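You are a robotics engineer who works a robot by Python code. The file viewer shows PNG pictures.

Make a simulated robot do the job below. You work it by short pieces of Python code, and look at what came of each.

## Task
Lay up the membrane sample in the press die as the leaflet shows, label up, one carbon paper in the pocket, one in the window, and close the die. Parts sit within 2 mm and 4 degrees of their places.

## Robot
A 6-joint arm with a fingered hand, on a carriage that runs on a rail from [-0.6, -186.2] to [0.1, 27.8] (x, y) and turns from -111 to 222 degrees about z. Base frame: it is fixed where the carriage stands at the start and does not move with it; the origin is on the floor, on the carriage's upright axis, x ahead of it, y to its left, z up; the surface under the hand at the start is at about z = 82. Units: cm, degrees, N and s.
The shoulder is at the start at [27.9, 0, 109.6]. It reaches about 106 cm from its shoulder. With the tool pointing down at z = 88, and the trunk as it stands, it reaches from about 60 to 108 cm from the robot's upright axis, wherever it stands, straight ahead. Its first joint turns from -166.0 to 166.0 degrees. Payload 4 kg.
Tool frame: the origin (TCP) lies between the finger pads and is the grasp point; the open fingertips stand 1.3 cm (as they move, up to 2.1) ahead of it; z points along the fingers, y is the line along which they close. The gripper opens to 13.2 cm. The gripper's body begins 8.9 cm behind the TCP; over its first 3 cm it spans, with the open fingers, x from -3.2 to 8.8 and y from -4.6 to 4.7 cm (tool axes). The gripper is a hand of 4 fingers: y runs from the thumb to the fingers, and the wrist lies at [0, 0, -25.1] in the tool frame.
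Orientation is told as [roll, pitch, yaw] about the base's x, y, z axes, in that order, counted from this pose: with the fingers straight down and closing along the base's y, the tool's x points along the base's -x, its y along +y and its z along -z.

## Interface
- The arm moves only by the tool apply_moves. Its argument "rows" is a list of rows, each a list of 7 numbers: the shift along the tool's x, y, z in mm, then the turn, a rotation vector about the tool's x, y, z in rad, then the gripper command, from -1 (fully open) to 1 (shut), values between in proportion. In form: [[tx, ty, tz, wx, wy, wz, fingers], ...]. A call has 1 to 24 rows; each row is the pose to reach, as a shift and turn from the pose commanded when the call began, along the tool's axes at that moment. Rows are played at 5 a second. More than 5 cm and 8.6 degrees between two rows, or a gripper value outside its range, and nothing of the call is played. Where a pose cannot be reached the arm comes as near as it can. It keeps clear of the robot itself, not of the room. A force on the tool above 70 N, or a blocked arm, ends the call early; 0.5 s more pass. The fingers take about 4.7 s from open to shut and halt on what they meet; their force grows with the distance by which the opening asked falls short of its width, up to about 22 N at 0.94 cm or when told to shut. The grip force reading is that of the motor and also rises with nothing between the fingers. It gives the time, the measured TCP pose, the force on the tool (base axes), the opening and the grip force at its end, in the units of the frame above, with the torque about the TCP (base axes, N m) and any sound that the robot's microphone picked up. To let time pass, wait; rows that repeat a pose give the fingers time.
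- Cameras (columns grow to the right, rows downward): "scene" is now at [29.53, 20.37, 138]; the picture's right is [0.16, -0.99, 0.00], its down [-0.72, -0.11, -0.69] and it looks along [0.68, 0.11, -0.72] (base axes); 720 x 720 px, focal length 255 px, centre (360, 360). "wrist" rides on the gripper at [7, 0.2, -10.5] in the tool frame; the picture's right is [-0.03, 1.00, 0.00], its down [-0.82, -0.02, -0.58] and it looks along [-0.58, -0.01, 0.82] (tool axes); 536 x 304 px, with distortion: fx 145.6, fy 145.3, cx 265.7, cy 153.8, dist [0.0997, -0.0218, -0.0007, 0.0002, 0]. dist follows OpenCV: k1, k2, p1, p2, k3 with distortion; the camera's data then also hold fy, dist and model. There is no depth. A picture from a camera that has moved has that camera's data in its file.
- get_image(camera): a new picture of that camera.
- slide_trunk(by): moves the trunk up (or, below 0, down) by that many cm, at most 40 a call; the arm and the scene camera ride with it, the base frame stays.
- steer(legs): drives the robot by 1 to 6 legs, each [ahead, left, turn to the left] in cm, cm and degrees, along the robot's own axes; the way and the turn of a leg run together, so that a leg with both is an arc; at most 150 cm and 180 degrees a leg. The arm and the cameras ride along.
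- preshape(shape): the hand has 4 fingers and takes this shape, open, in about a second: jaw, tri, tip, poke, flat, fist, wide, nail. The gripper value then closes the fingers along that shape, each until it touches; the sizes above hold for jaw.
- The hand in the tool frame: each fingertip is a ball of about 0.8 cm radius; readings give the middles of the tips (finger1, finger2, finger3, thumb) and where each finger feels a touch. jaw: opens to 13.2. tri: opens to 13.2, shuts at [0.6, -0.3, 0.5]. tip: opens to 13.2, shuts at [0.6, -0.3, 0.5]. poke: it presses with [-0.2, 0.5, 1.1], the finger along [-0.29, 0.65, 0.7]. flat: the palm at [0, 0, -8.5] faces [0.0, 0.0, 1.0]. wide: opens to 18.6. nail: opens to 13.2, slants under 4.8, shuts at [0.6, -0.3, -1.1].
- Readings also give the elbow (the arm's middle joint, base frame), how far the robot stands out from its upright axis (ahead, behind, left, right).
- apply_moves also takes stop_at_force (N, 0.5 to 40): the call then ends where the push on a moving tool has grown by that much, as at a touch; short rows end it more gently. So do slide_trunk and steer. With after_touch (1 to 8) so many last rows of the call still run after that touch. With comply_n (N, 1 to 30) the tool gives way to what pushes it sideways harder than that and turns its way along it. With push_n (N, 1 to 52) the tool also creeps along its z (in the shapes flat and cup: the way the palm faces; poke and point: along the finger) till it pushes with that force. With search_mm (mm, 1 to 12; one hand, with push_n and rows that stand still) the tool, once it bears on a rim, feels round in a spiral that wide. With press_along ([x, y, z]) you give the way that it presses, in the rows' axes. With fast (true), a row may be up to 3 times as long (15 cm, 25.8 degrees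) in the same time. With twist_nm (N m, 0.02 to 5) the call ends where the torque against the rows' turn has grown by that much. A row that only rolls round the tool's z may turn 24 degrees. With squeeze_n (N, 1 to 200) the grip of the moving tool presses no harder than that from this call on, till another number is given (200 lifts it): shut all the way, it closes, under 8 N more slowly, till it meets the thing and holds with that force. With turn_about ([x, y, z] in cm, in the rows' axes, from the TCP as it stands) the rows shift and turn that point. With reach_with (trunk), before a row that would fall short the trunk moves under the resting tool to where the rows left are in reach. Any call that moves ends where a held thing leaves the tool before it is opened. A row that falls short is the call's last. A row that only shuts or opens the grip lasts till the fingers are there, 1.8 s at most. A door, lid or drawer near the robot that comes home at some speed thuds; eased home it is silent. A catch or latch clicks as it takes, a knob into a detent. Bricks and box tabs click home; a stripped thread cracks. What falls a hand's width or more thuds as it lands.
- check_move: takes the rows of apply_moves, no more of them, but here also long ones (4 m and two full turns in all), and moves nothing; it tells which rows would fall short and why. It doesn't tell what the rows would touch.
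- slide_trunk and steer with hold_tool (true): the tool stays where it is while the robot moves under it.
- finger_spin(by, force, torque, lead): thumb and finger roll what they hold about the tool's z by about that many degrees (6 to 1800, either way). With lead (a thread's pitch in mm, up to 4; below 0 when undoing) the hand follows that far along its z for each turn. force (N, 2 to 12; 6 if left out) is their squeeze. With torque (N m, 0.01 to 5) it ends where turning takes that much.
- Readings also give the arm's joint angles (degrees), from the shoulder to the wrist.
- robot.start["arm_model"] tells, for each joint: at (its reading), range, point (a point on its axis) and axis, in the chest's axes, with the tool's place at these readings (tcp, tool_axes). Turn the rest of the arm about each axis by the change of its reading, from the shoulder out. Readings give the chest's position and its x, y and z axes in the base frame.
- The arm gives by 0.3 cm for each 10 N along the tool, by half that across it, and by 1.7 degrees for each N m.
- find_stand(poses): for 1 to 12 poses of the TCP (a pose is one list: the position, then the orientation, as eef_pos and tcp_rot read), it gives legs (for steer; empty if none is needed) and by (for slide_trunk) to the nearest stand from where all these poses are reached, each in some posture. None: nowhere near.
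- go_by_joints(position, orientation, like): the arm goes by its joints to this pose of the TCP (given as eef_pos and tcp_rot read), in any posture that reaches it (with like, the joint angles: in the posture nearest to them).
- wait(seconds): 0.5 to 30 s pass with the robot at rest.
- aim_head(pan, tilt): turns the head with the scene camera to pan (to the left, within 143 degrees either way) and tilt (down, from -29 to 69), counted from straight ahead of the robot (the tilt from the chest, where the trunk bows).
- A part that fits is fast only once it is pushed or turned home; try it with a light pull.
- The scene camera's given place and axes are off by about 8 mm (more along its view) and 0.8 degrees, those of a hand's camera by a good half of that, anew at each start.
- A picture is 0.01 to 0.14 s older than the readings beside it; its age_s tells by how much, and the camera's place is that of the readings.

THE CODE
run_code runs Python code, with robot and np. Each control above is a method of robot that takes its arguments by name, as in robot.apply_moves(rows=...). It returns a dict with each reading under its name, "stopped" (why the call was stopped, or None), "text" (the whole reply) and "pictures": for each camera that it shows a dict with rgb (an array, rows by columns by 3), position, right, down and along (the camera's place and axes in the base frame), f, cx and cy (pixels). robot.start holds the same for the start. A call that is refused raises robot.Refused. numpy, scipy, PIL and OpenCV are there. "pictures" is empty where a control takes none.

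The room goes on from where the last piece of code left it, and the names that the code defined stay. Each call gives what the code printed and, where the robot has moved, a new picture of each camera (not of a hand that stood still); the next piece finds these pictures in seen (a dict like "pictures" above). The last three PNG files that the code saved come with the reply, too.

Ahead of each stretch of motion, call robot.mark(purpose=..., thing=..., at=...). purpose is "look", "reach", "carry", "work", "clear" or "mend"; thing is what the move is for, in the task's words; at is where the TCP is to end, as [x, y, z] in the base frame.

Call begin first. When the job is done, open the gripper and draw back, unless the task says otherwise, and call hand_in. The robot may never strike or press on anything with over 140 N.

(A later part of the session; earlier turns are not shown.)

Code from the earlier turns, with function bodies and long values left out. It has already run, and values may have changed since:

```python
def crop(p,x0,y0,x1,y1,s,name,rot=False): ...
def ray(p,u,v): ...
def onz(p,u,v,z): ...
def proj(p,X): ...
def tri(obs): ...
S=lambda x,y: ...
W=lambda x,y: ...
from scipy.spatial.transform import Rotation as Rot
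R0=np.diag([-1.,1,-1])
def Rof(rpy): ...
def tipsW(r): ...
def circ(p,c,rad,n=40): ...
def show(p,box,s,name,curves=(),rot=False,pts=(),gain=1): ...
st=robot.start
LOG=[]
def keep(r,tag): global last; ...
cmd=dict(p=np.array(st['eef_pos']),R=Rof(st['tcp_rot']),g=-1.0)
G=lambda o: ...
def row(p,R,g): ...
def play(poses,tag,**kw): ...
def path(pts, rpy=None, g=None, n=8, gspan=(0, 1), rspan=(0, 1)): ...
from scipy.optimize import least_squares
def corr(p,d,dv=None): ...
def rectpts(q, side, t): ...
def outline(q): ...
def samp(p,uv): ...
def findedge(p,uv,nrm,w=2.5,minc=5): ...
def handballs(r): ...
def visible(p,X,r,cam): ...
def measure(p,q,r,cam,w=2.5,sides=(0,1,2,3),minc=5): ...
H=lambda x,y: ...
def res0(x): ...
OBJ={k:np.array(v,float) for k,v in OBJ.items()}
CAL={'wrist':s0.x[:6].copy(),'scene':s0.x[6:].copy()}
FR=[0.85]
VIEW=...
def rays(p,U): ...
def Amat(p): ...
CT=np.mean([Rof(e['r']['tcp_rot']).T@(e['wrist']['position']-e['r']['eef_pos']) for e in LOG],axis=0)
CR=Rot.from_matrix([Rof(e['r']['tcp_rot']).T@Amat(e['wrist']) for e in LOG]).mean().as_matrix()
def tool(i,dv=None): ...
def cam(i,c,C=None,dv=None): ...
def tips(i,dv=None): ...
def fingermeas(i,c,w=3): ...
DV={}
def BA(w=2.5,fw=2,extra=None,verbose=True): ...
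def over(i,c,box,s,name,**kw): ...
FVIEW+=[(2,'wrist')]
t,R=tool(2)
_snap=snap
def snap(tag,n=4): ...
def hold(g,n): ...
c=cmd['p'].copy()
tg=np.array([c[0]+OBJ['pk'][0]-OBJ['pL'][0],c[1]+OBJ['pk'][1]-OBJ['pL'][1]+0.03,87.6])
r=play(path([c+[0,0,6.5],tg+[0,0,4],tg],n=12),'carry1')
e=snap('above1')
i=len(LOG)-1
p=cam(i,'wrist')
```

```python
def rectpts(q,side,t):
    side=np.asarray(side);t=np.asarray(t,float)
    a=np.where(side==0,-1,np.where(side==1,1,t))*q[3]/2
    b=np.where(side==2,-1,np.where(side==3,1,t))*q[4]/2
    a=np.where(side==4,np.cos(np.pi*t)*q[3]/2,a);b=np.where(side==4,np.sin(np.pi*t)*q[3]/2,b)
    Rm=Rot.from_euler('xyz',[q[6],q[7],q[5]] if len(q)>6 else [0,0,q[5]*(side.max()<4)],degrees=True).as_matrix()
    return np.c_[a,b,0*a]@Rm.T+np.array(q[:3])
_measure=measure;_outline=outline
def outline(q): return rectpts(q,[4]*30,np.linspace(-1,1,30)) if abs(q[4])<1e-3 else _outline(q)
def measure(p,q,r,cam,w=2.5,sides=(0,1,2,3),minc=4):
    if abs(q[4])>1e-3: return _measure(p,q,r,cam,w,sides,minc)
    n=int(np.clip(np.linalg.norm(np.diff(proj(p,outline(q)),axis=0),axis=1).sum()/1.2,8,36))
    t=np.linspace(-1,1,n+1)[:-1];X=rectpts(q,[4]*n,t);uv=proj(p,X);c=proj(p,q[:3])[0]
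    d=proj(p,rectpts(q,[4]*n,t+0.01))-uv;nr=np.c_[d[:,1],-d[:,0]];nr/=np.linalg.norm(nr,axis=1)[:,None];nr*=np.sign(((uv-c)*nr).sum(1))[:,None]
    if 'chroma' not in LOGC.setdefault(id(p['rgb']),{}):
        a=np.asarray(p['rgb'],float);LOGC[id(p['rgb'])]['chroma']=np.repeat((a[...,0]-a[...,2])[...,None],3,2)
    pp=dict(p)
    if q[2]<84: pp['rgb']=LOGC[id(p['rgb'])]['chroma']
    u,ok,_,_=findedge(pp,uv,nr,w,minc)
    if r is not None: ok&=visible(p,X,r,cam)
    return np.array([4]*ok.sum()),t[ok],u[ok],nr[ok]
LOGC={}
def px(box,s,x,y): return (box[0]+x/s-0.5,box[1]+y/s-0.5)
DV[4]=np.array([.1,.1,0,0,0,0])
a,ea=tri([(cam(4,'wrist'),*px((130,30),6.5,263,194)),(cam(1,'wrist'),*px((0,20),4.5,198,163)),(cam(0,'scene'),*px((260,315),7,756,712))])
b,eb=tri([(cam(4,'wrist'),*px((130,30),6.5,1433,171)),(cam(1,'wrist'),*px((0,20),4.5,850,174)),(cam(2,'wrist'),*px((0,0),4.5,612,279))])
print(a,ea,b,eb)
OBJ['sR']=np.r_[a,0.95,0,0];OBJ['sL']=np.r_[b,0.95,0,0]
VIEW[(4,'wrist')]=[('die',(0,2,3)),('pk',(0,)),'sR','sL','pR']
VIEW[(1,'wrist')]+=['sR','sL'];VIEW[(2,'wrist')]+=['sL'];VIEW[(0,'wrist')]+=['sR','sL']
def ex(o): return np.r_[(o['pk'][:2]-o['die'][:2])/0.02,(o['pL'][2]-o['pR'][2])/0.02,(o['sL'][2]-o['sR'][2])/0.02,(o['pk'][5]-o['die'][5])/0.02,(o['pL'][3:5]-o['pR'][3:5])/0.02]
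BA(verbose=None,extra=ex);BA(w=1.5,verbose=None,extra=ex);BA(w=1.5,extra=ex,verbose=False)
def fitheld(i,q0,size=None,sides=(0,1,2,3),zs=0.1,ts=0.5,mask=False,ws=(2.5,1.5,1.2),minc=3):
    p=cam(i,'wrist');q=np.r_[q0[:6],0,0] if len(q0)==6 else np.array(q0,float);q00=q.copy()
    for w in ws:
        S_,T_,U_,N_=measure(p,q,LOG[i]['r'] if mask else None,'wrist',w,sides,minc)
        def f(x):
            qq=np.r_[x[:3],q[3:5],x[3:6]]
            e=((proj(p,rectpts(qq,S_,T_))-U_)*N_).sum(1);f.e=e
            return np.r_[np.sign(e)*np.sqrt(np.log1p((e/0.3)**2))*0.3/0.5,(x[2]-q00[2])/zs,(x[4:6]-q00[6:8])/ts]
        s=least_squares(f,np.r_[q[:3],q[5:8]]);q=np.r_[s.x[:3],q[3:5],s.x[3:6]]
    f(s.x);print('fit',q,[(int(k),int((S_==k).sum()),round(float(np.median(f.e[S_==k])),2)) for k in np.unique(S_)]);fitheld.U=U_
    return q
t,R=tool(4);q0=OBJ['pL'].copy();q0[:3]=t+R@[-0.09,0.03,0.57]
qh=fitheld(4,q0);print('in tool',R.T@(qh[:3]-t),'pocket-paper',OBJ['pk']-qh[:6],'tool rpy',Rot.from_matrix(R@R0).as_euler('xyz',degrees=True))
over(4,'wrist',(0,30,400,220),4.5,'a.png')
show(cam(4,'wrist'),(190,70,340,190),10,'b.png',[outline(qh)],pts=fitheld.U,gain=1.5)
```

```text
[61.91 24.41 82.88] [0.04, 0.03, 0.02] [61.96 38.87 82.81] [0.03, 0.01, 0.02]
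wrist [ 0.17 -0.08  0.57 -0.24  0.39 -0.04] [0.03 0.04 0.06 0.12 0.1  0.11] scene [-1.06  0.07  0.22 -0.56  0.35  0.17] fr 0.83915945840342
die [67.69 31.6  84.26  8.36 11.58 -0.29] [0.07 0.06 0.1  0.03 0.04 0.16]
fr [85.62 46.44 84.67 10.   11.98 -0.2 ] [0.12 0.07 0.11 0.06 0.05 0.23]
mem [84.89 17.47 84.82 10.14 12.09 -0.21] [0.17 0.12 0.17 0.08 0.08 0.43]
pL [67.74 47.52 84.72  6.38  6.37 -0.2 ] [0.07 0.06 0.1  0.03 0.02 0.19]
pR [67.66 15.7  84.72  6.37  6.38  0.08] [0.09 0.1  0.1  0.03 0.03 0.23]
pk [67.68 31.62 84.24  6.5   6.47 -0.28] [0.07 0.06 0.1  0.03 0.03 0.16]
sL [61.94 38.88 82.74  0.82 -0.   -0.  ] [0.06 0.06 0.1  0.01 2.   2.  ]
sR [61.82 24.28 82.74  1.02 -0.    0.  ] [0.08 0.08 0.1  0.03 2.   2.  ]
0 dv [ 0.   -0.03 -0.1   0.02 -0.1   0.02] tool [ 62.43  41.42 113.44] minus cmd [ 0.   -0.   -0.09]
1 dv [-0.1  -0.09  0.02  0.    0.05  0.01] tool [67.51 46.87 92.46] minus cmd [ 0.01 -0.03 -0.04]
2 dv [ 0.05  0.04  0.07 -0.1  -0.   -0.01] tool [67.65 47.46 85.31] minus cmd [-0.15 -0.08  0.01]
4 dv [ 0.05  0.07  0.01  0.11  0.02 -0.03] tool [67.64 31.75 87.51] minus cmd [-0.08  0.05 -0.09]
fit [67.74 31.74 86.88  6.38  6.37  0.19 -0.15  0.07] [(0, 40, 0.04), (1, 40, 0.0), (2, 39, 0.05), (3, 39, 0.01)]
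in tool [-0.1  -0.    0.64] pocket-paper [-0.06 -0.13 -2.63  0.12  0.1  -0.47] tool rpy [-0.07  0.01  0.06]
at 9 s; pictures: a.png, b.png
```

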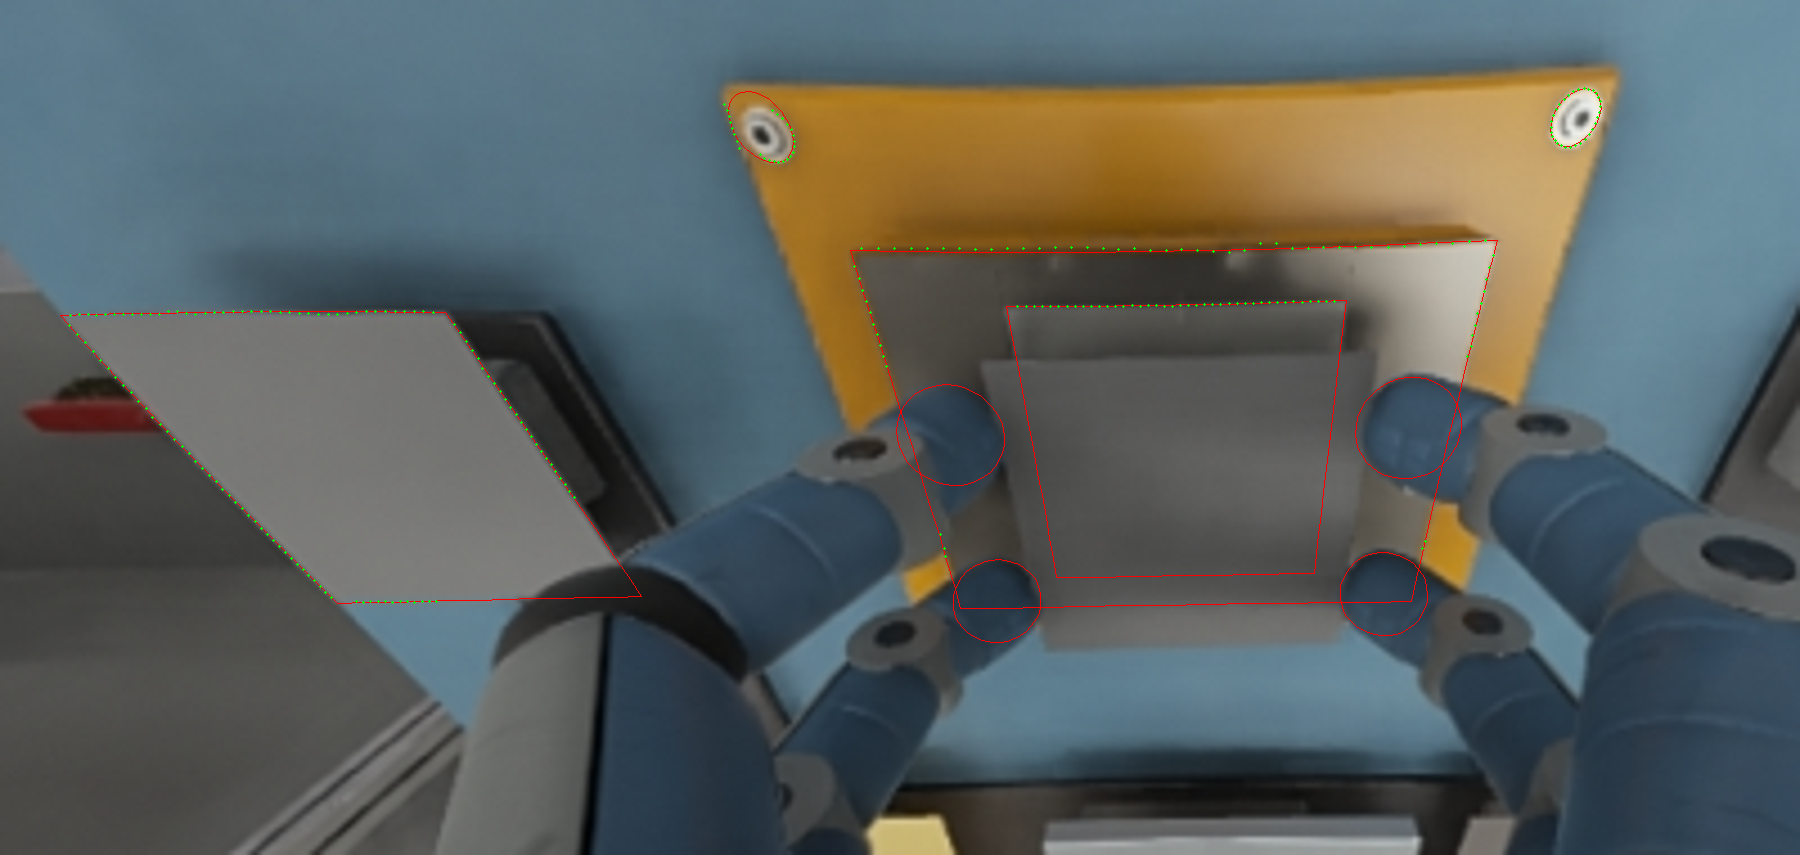

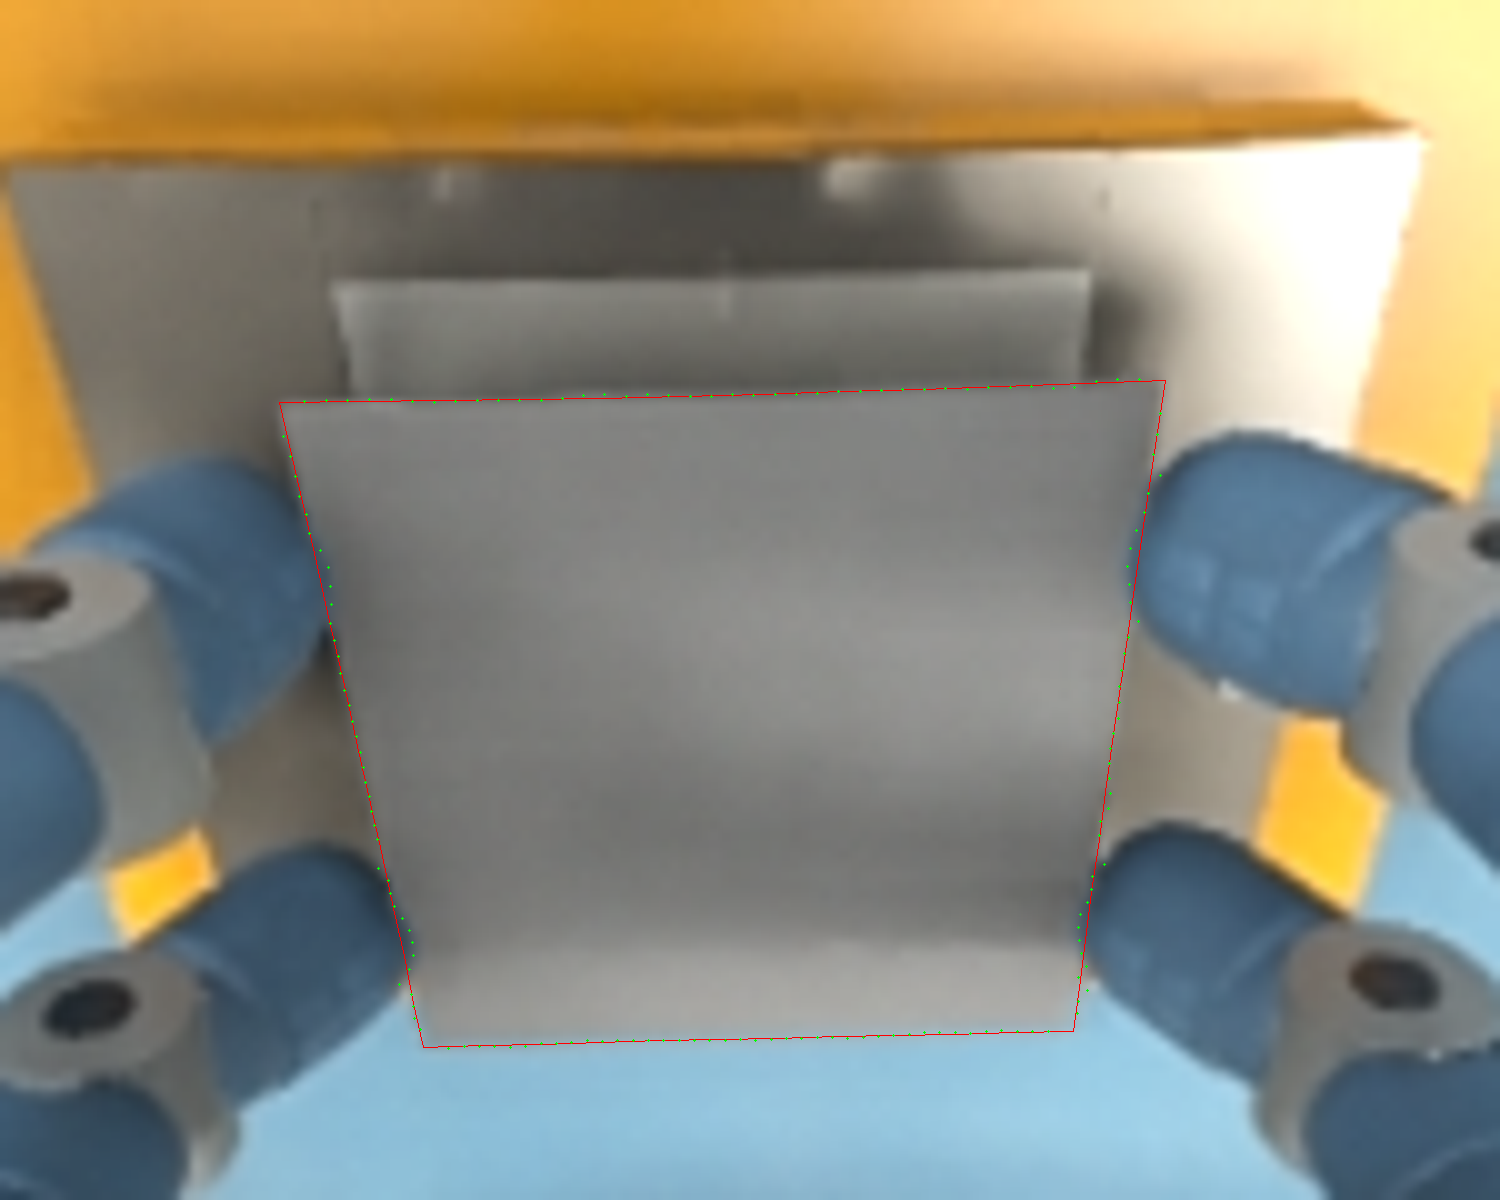

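```python
OBJ['sR']=np.array([61.9,24.37,82.74,0.82,0,0])
BA(w=1.2,verbose=None,extra=ex);BA(w=1.2,extra=ex,verbose=False)
t,R=tool(4);q0=qh.copy();q0[:3]=t+R@[-0.1,0.0,0.58];qh=fitheld(4,q0);HT=R.T@(qh[:3]-t);print(HT)
d=OBJ['pk']-qh[:6];print(d)
def Rz(a): return Rot.from_euler('z',a,degrees=True).as_matrix()
c=cmd['p'].copy();tg=c+[d[0],d[1],OBJ['die'][2]+1.4-t[2]]
r=play(path([tg+[0,0,0.8],tg],Rz(d[5])@cmd['R'],n=5),'lower1')
print(r.get('touch'))
e=snap('low1');i=len(LOG)-1;DV[i]=DV[4].copy()
VIEW[(i,'wrist')]=[('die',(0,2,3)),('pk',(0,)),'sR','sL','pR']
BA(w=2,verbose=None,extra=ex);BA(w=1.2,extra=ex,verbose=False)
t,R=tool(i);q0=qh.copy();q0[:3]=t+R@HT;q0[5]=OBJ['pk'][5];qh=fitheld(i,q0,ws=(1.5,1.2));print(R.T@(qh[:3]-t),OBJ['pk']-qh[:6])
over(i,'wrist',(0,30,400,220),4.5,'a.png')
show(cam(i,'wrist'),(190,70,340,190),10,'b.png',[outline(qh)],pts=fitheld.U,gain=1.5)
```

```text
wrist [ 0.17 -0.08  0.57 -0.23  0.39 -0.05] [0.03 0.04 0.06 0.12 0.1  0.11] scene [-1.06  0.06  0.22 -0.57  0.35  0.18] fr 0.8391781250475044
die [67.69 31.61 84.26  8.35 11.58 -0.25] [0.07 0.06 0.1  0.03 0.04 0.16]
fr [85.62 46.44 84.66  9.99 11.98 -0.19] [0.12 0.07 0.11 0.06 0.05 0.23]
mem [84.89 17.47 84.82 10.13 12.09 -0.21] [0.17 0.12 0.17 0.08 0.08 0.43]
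pL [67.74 47.52 84.71  6.38  6.38 -0.19] [0.07 0.06 0.1  0.03 0.02 0.19]
pR [67.66 15.7  84.72  6.37  6.39  0.06] [0.09 0.1  0.1  0.03 0.03 0.23]
pk [67.68 31.62 84.24  6.5   6.47 -0.25] [0.07 0.06 0.1  0.03 0.03 0.16]
sL [61.94 38.89 82.75  0.82 -0.    0.  ] [0.06 0.06 0.1  0.01 2.   2.  ]
sR [61.9  24.39 82.75  0.8   0.   -0.  ] [0.08 0.08 0.1  0.02 2.   2.  ]
0 dv [ 0.   -0.03 -0.1   0.02 -0.1   0.02] tool [ 62.44  41.42 113.45] minus cmd [ 0.01 -0.   -0.08]
1 dv [-0.1  -0.09  0.02  0.    0.05  0.02] tool [67.51 46.86 92.45] minus cmd [ 0.01 -0.04 -0.05]
2 dv [ 0.05  0.04  0.07 -0.1   0.   -0.  ] tool [67.65 47.46 85.31] minus cmd [-0.15 -0.09  0.01]
4 dv [ 0.05  0.07  0.01  0.11  0.02 -0.04] tool [67.64 31.75 87.51] minus cmd [-0.08  0.05 -0.09]
fit [67.74 31.75 86.88  6.38  6.37  0.15 -0.23  0.09] [(0, 40, 0.03), (1, 40, 0.0), (2, 39, 0.05), (3, 39, 0.02)]
[-0.1  -0.    0.64]
[-0.06 -0.13 -2.63  0.12  0.1  -0.41]
4 lower1 t 10.6 pos [67.65, 31.53, 85.72] rot [0.2, 0.0, -0.5] F [0.3, 0.1, 3.7] open 6.19 gf 2.0 stop None
[[1.8, 3.6, 1.04], [-1.97, 3.57, 1.02], [-1.84, -3.33, 0.72], [1.71, -3.14, 0.6]]
snap 5 low1 10.6 [67.65, 31.53, 85.72] [0.2, 0.0, -0.5] 6.19 [[1.79, 3.81, 0.53], [-1.78, 3.91, 0.49], [-1.78, -3.89, 0.54], [1.82, -3.95, 0.59]]
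wrist [ 0.16 -0.08  0.57 -0.22  0.43 -0.07] [0.03 0.03 0.06 0.11 0.1  0.1 ] scene [-1.03  0.03  0.3  -0.56  0.29  0.14] fr 0.8388222573798003
die [67.71 31.64 84.3   8.34 11.57 -0.19] [0.06 0.05 0.09 0.03 0.04 0.15]
fr [85.61 46.47 84.69  9.98 11.97 -0.15] [0.12 0.07 0.1  0.06 0.05 0.22]
mem [84.9  17.54 84.85 10.12 12.07 -0.16] [0.16 0.11 0.16 0.08 0.07 0.43]
pL [67.75 47.54 84.75  6.37  6.37 -0.13] [0.06 0.05 0.09 0.02 0.02 0.18]
pR [67.7  15.76 84.75  6.37  6.38  0.15] [0.08 0.09 0.09 0.03 0.03 0.21]
pk [67.7  31.65 84.28  6.49  6.46 -0.18] [0.06 0.05 0.09 0.03 0.02 0.15]
sL [61.96 38.9  82.78  0.82  0.    0.  ] [0.06 0.05 0.09 0.01 2.   2.  ]
sR [61.94 24.43 82.78  0.8  -0.   -0.  ] [0.07 0.07 0.09 0.01 2.   2.  ]
0 dv [ 0.03 -0.02 -0.11  0.02 -0.11  0.04] tool [ 62.46  41.43 113.44] minus cmd [ 0.03  0.01 -0.09]
1 dv [-0.08 -0.08  0.04 -0.    0.04  0.03] tool [67.53 46.88 92.47] minus cmd [ 0.03 -0.02 -0.03]
2 dv [ 0.06  0.05  0.09 -0.11 -0.01  0.01] tool [67.66 47.48 85.33] minus cmd [-0.13 -0.07  0.03]
4 dv [ 0.08  0.1   0.03  0.1   0.01 -0.01] tool [67.67 31.78 87.53] minus cmd [-0.05  0.08 -0.07]
5 dv [-0.09 -0.08 -0.04  0.02  0.04 -0.06] tool [67.72 31.68 85.87] minus cmd [0.06 0.12 0.12]
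fit [67.83 31.68 85.26  6.38  6.37 -0.2  -0.16 -0.89] [(0, 40, -0.03), (1, 40, -0.06), (2, 36, 0.1), (3, 39, 0.12)]
[-0.11 -0.    0.61] [-0.12 -0.03 -0.98  0.11  0.09  0.01]
at 11 s; pictures: scene, wrist, a.png, b.png
```

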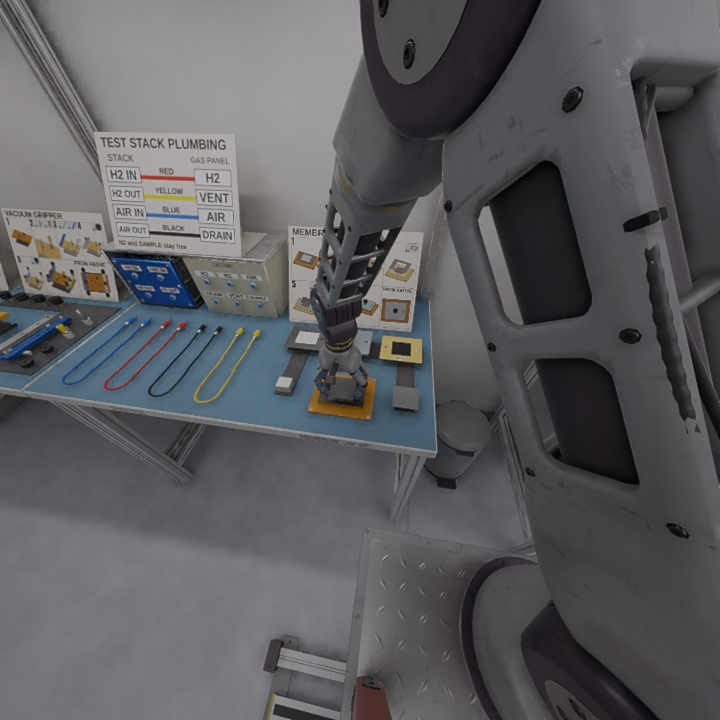

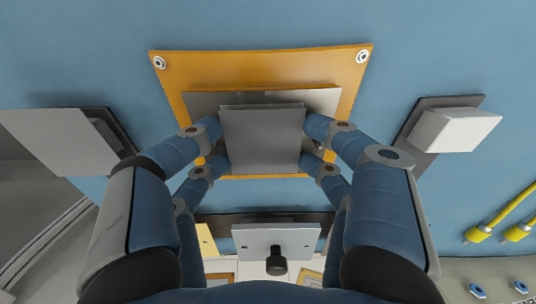

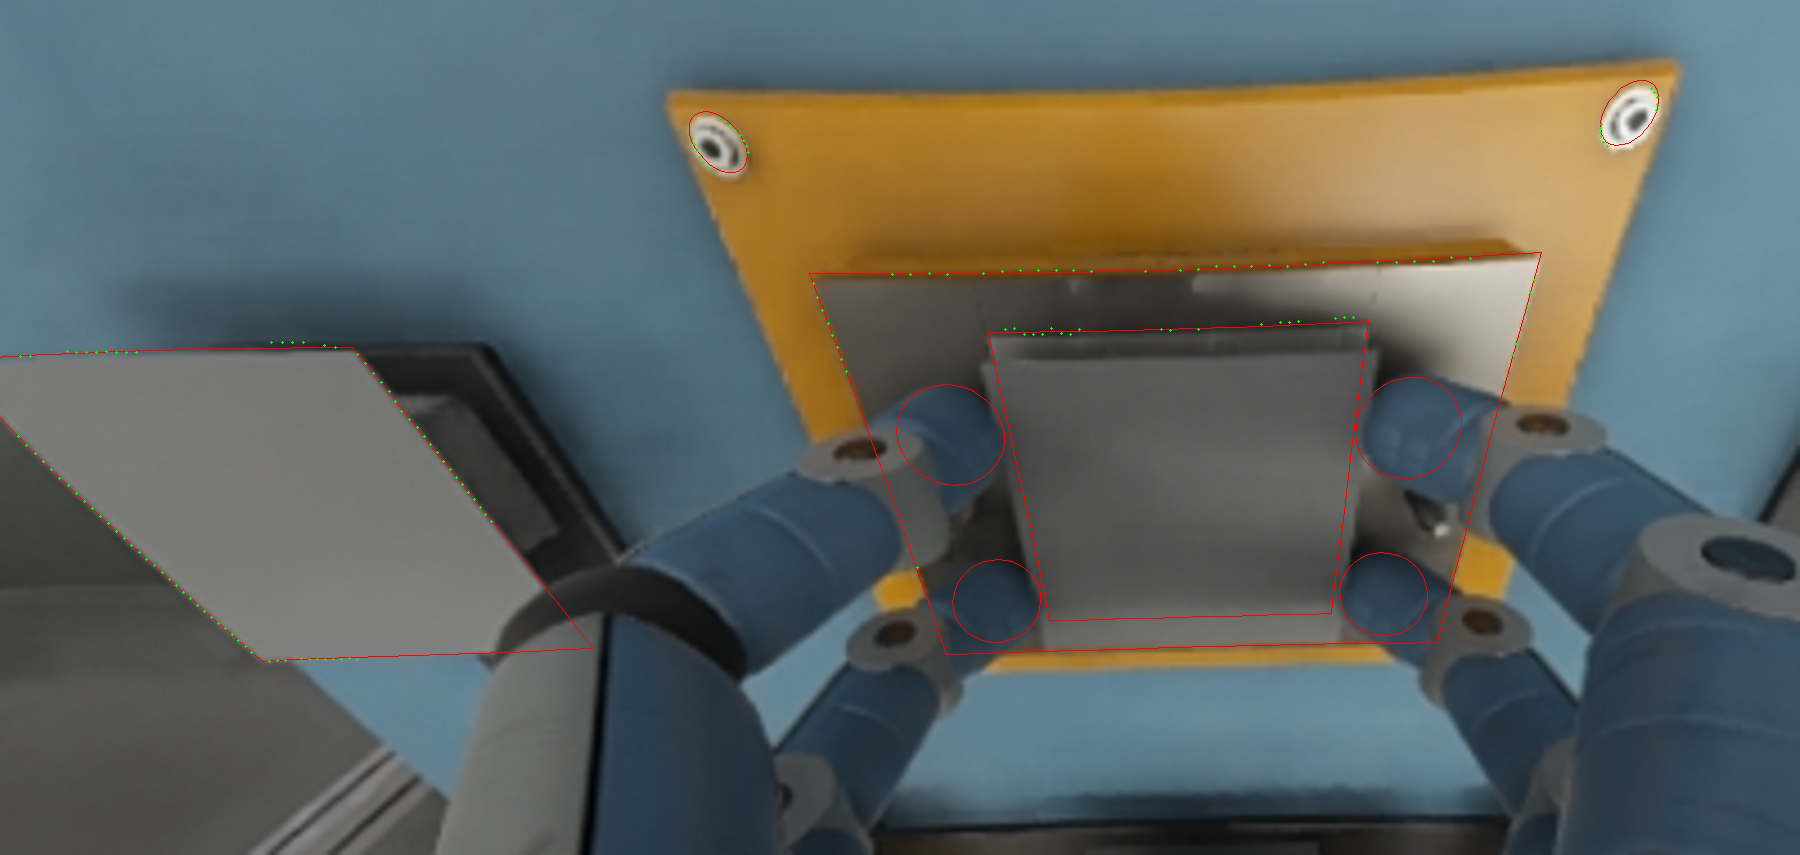

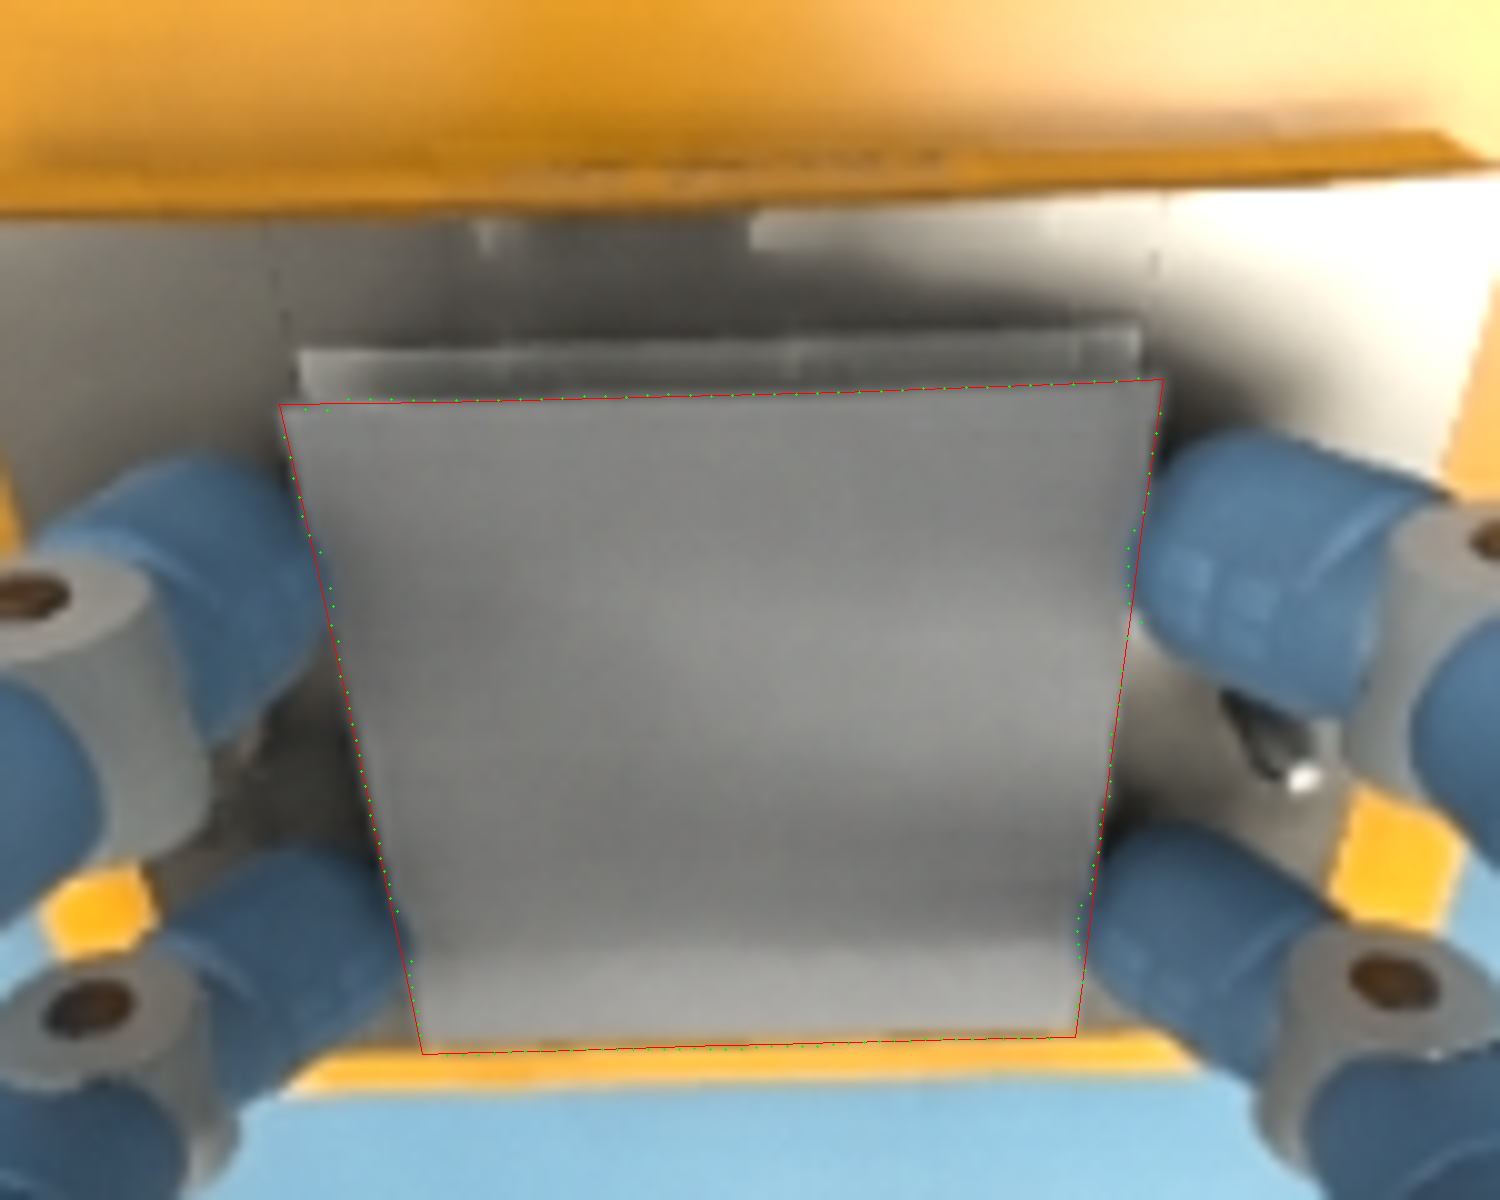

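```python
def localize(i,items,ws=(3.5,2.5,1.5,1.2),rs=0.1):
    DV.setdefault(i,np.zeros(6))
    for w in ws:
        M=[]
        for nm in items:
            sides=(0,1,2,3)
            if isinstance(nm,tuple): nm,sides=nm
            m=measure(cam(i,'wrist'),OBJ[nm],LOG[i]['r'],'wrist',w if nm[0]!='s' else min(w,2),sides)
            if len(m[0]): M.append((nm,m))
        def f(x,det=False):
            p=cam(i,'wrist',dv=x);out=[x/np.array([.15]*3+[rs]*3)]
            for nm,(S_,T_,U_,N_) in M:
                e=((proj(p,rectpts(OBJ[nm],S_,T_))-U_)*N_).sum(1)
                if det: print('  ',nm,[(int(s),int((S_==s).sum()),round(float(np.median(e[S_==s])),2)) for s in np.unique(S_)],round(float(np.median(abs(e))),2))
                out.append(np.sign(e)*np.sqrt(np.log1p((e/(0.25*w))**2))*0.25*w/0.6)
            return np.concatenate(out)
        DV[i]=least_squares(f,DV[i]).x
    f(DV[i],True);localize.U=[u for nm,m in M for u in m[2]];localize.C=[outline(OBJ[nm]) for nm,m in M]
    t,R=tool(i);print('dv',DV[i],'tool',t,Rot.from_matrix(R@R0).as_euler('xyz',degrees=True),'minus cmd',t-LOG[i]['cmd'])
DV[5]=np.array([-.2,-.1,0,0,0,0.]);localize(5,VIEW[(5,'wrist')])
BA(w=1.5,verbose=None,extra=ex);BA(w=1.2,extra=ex,verbose=False)
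i=5;t,R=tool(i);q0=qh.copy();q0[:3]=t+R@HT;q0[5]=OBJ['pk'][5];q0[6:]=0;qh=fitheld(i,q0,ws=(1.5,1.2),sides=(0,2,3),ts=0.2);print(R.T@(qh[:3]-t),OBJ['pk']-qh[:6])
show(cam(i,'wrist'),(190,70,340,190),10,'b.png',[outline(qh),outline(OBJ['pk'])],pts=fitheld.U,gain=1.5)
```

```text
die [(0, 39, 0.02), (2, 10, 0.03), (3, 9, -0.05)] 0.13
   pk [(0, 40, 0.0)] 0.13
   sR [(4, 34, -0.04)] 0.11
   sL [(4, 35, 0.06)] 0.14
   pR [(0, 33, -0.02), (1, 14, 0.14), (2, 33, 0.0), (3, 22, -0.01)] 0.08
dv [-0.15 -0.08 -0.05 -0.02 -0.    0.01] tool [67.65 31.68 85.85] [ 0.02 -0.11 -0.4 ] minus cmd [-0.01  0.11  0.11]
wrist [ 0.16 -0.08  0.57 -0.24  0.43 -0.09] [0.03 0.03 0.06 0.11 0.1  0.11] scene [-1.04  0.03  0.3  -0.55  0.3   0.13] fr 0.8391025398878673
die [67.73 31.64 84.3   8.34 11.56 -0.17] [0.06 0.05 0.09 0.03 0.04 0.15]
fr [85.63 46.47 84.69  9.99 11.97 -0.12] [0.12 0.07 0.1  0.06 0.05 0.22]
mem [84.93 17.54 84.85 10.13 12.08 -0.16] [0.16 0.11 0.16 0.08 0.07 0.43]
pL [67.76 47.54 84.74  6.37  6.37 -0.12] [0.06 0.05 0.09 0.02 0.02 0.18]
pR [67.72 15.75 84.75  6.36  6.38  0.07] [0.08 0.09 0.09 0.02 0.03 0.2 ]
pk [67.72 31.65 84.28  6.48  6.46 -0.17] [0.06 0.05 0.09 0.03 0.02 0.15]
sL [61.98 38.9  82.78  0.81  0.    0.  ] [0.06 0.05 0.09 0.01 2.   2.  ]
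sR [61.96 24.43 82.78  0.8  -0.   -0.  ] [0.07 0.07 0.09 0.01 2.   2.  ]
0 dv [ 0.03 -0.02 -0.11  0.02 -0.1   0.03] tool [ 62.47  41.43 113.44] minus cmd [ 0.04  0.01 -0.09]
1 dv [-0.07 -0.08  0.04  0.    0.04  0.03] tool [67.54 46.88 92.47] minus cmd [ 0.04 -0.02 -0.03]
2 dv [ 0.08  0.05  0.09 -0.1   0.01  0.01] tool [67.67 47.48 85.33] minus cmd [-0.12 -0.07  0.03]
4 dv [ 0.09  0.1   0.04  0.11  0.02 -0.03] tool [67.69 31.78 87.53] minus cmd [-0.03  0.09 -0.07]
5 dv [-0.13 -0.08 -0.05 -0.01  0.01 -0.01] tool [67.67 31.68 85.86] minus cmd [0.01 0.11 0.11]
fit [67.77 31.67 85.22  6.38  6.37 -0.16  0.02  0.02] [(0, 40, 0.02), (2, 39, 0.02), (3, 39, 0.04)]
[-0.1  -0.01  0.64] [-0.05 -0.02 -0.94  0.11  0.09 -0.01]
at 11 s; pictures: b.png
```

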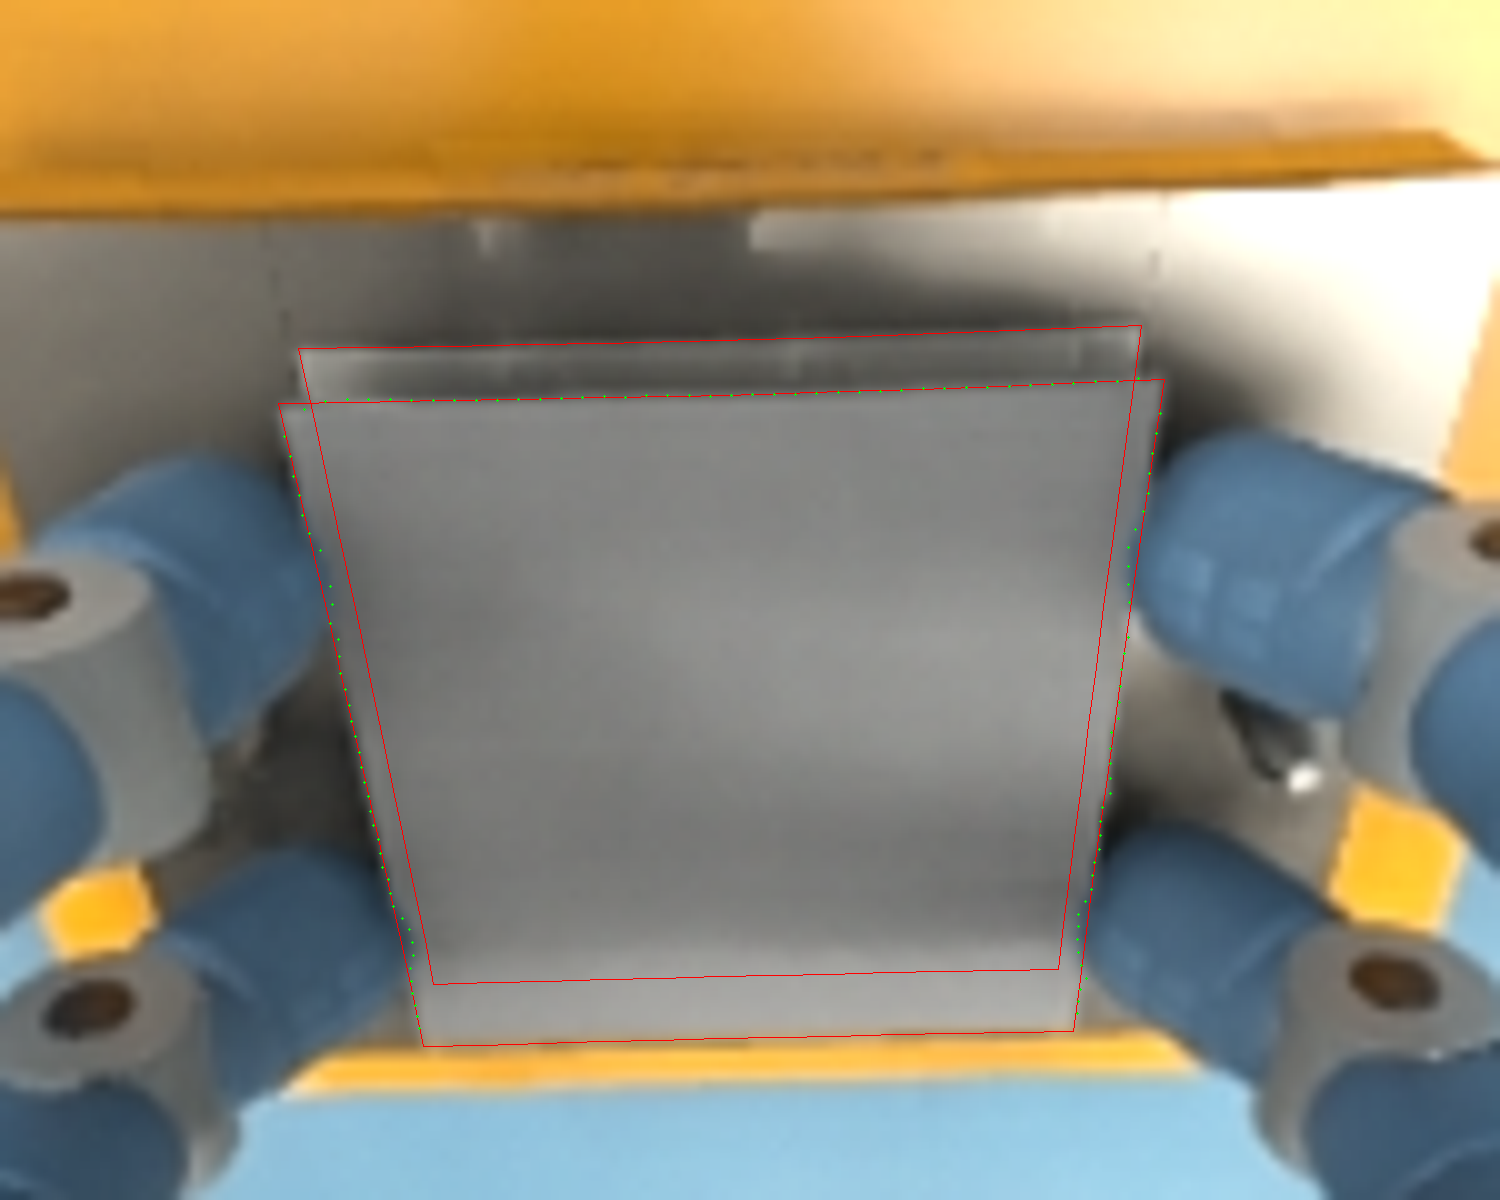

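```python
r=play(path([cmd['p']+[-0.025,0,0.19]],n=2),'ease1')
print(r.get('touch'))
e=snap('low1b');i=len(LOG)-1
def guess(i,j): DV[i]=np.zeros(6);DV[i][:3]=LOG[i]['cmd']+(tool(j)[0]-LOG[j]['cmd'])-tool(i)[0]
guess(i,4);localize(i,VIEW[(5,'wrist')])
t,R=tool(i);q0=qh.copy();q0[:3]=t+R@HT;q0[6:]=0;qh=fitheld(i,q0,ws=(1.5,1.2),sides=(0,2,3),ts=0.2);print(R.T@(qh[:3]-t),OBJ['pk']-qh[:6])
show(cam(i,'wrist'),(190,70,340,190),10,'b.png',[outline(qh),outline(OBJ['pk'])],pts=fitheld.U,gain=1.5)
```

```text
5 ease1 t 11.3 pos [67.45, 31.64, 85.87] rot [0.1, 0.0, -0.5] F [-0.3, -0.4, -1.1] open 6.19 gf 1.4 stop None
[[1.82, 3.22, 0.52], [-1.75, 3.25, 0.5], [-1.79, -3.28, 0.46], [1.67, -3.15, 0.6]]
snap 6 low1b 11.3 [67.45, 31.64, 85.87] [0.1, 0.0, -0.5] 6.19 [[1.79, 3.81, 0.53], [-1.78, 3.91, 0.49], [-1.78, -3.89, 0.54], [1.82, -3.95, 0.59]]
   die [(0, 32, -0.03), (2, 8, 0.09), (3, 8, -0.01)] 0.17
   pk [(0, 40, 0.03)] 0.16
   sR [(4, 33, -0.07)] 0.08
   sL [(4, 34, 0.04)] 0.1
   pR [(0, 35, 0.05), (1, 13, 0.28), (2, 35, -0.05), (3, 21, -0.02)] 0.11
dv [ 0.    0.04 -0.02  0.08  0.02  0.06] tool [67.53 31.66 85.96] [-0.06 -0.06 -0.45] minus cmd [-0.11  0.09  0.02]
fit [67.63 31.65 85.32  6.38  6.37 -0.16  0.01  0.02] [(0, 40, 0.01), (2, 39, 0.02), (3, 39, 0.03)]
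[-0.1  -0.01  0.64] [ 0.09  0.01 -1.04  0.11  0.09 -0.01]
at 11 s; pictures: scene, wrist, b.png
```

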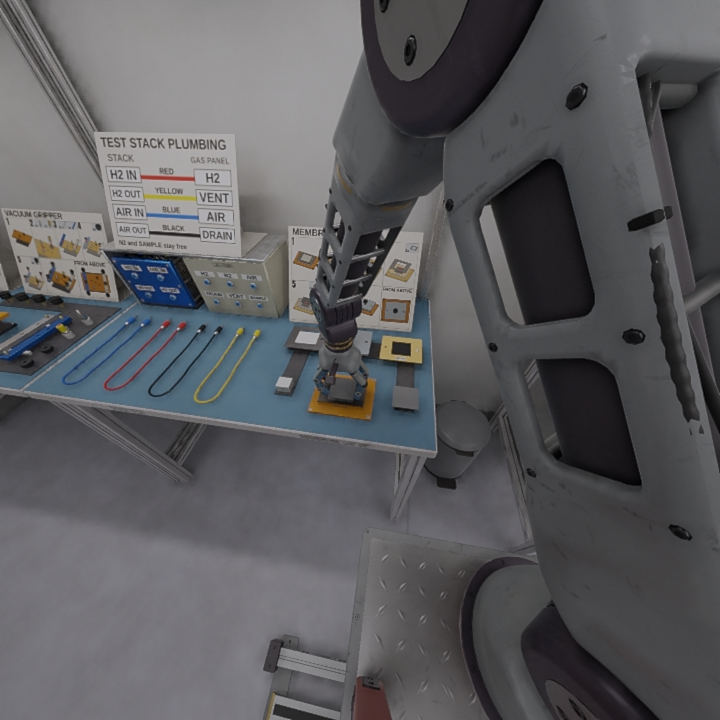

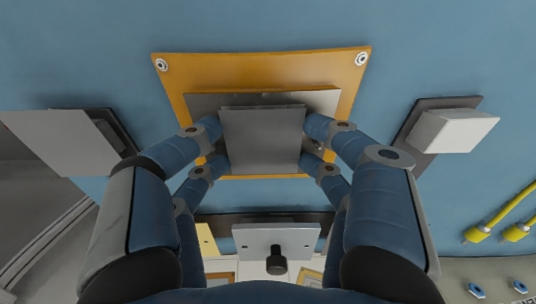

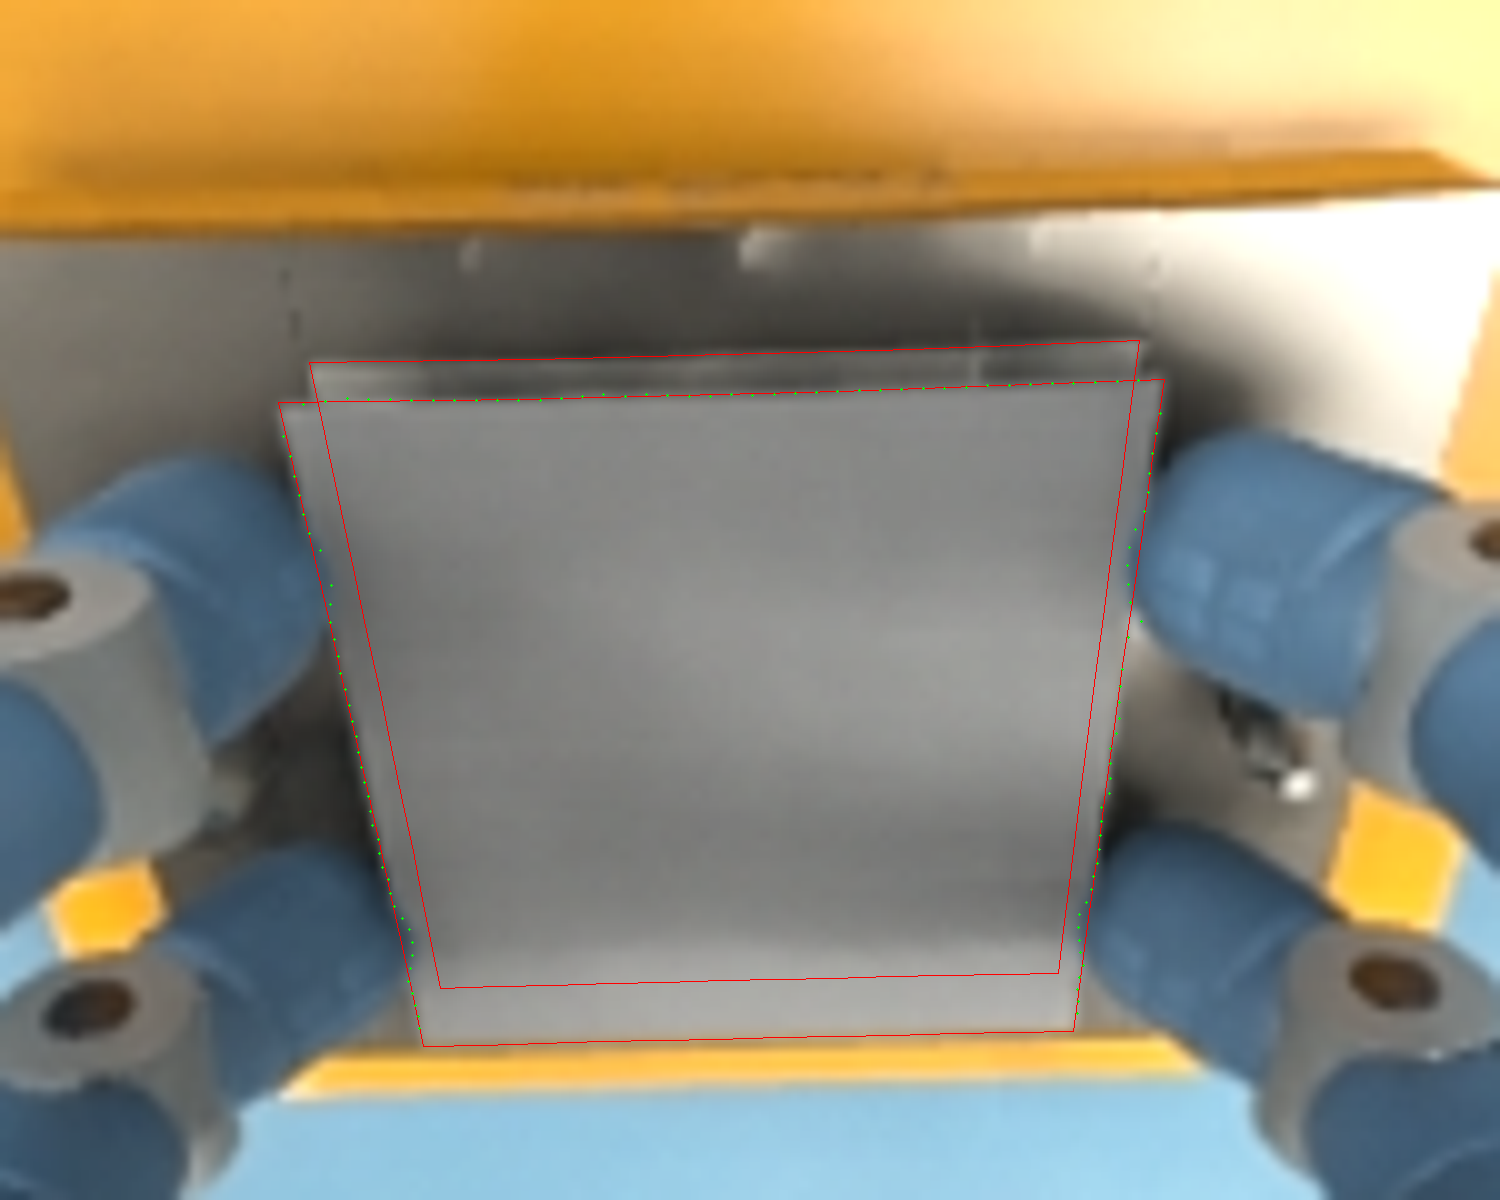

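```python
r=play(path([cmd['p']+[0.07,0.005,0.0]],n=1),'trim1')
e=snap('low1c');i=len(LOG)-1
guess(i,6);localize(i,VIEW[(5,'wrist')])
t,R=tool(i);q0=qh.copy();q0[:3]=t+R@HT;q0[6:]=0;qh=fitheld(i,q0,ws=(1.5,1.2),sides=(0,2,3),ts=0.2);print(R.T@(qh[:3]-t),OBJ['pk']-qh[:6])
```

```text
6 trim1 t 11.9 pos [67.62, 31.57, 85.95] rot [0.1, 0.1, -0.5] F [-0.3, -1.4, -0.4] open 6.19 gf 1.6 stop None
snap 7 low1c 11.9 [67.62, 31.57, 85.95] [0.1, 0.1, -0.5] 6.19 [[1.79, 3.81, 0.53], [-1.78, 3.91, 0.49], [-1.78, -3.89, 0.54], [1.82, -3.95, 0.59]]
   die [(0, 40, 0.06), (2, 10, 0.03), (3, 9, 0.03)] 0.12
   pk [(0, 40, -0.03)] 0.05
   sR [(4, 33, -0.04)] 0.08
   sL [(4, 35, -0.06)] 0.13
   pR [(0, 34, 0.02), (1, 14, -0.03), (2, 34, -0.01), (3, 22, -0.04)] 0.06
dv [ 0.02  0.1   0.02  0.05 -0.02 -0.09] tool [67.69 31.63 85.93] [-0.14  0.11 -0.45] minus cmd [-0.01  0.06 -0.  ]
fit [67.79 31.62 85.29  6.38  6.37 -0.12  0.02  0.03] [(0, 40, 0.02), (2, 39, 0.02), (3, 40, 0.03)]
[-0.1  -0.01  0.64] [-0.07  0.03 -1.02  0.11  0.09 -0.05]
at 12 s; pictures: scene, wrist
```

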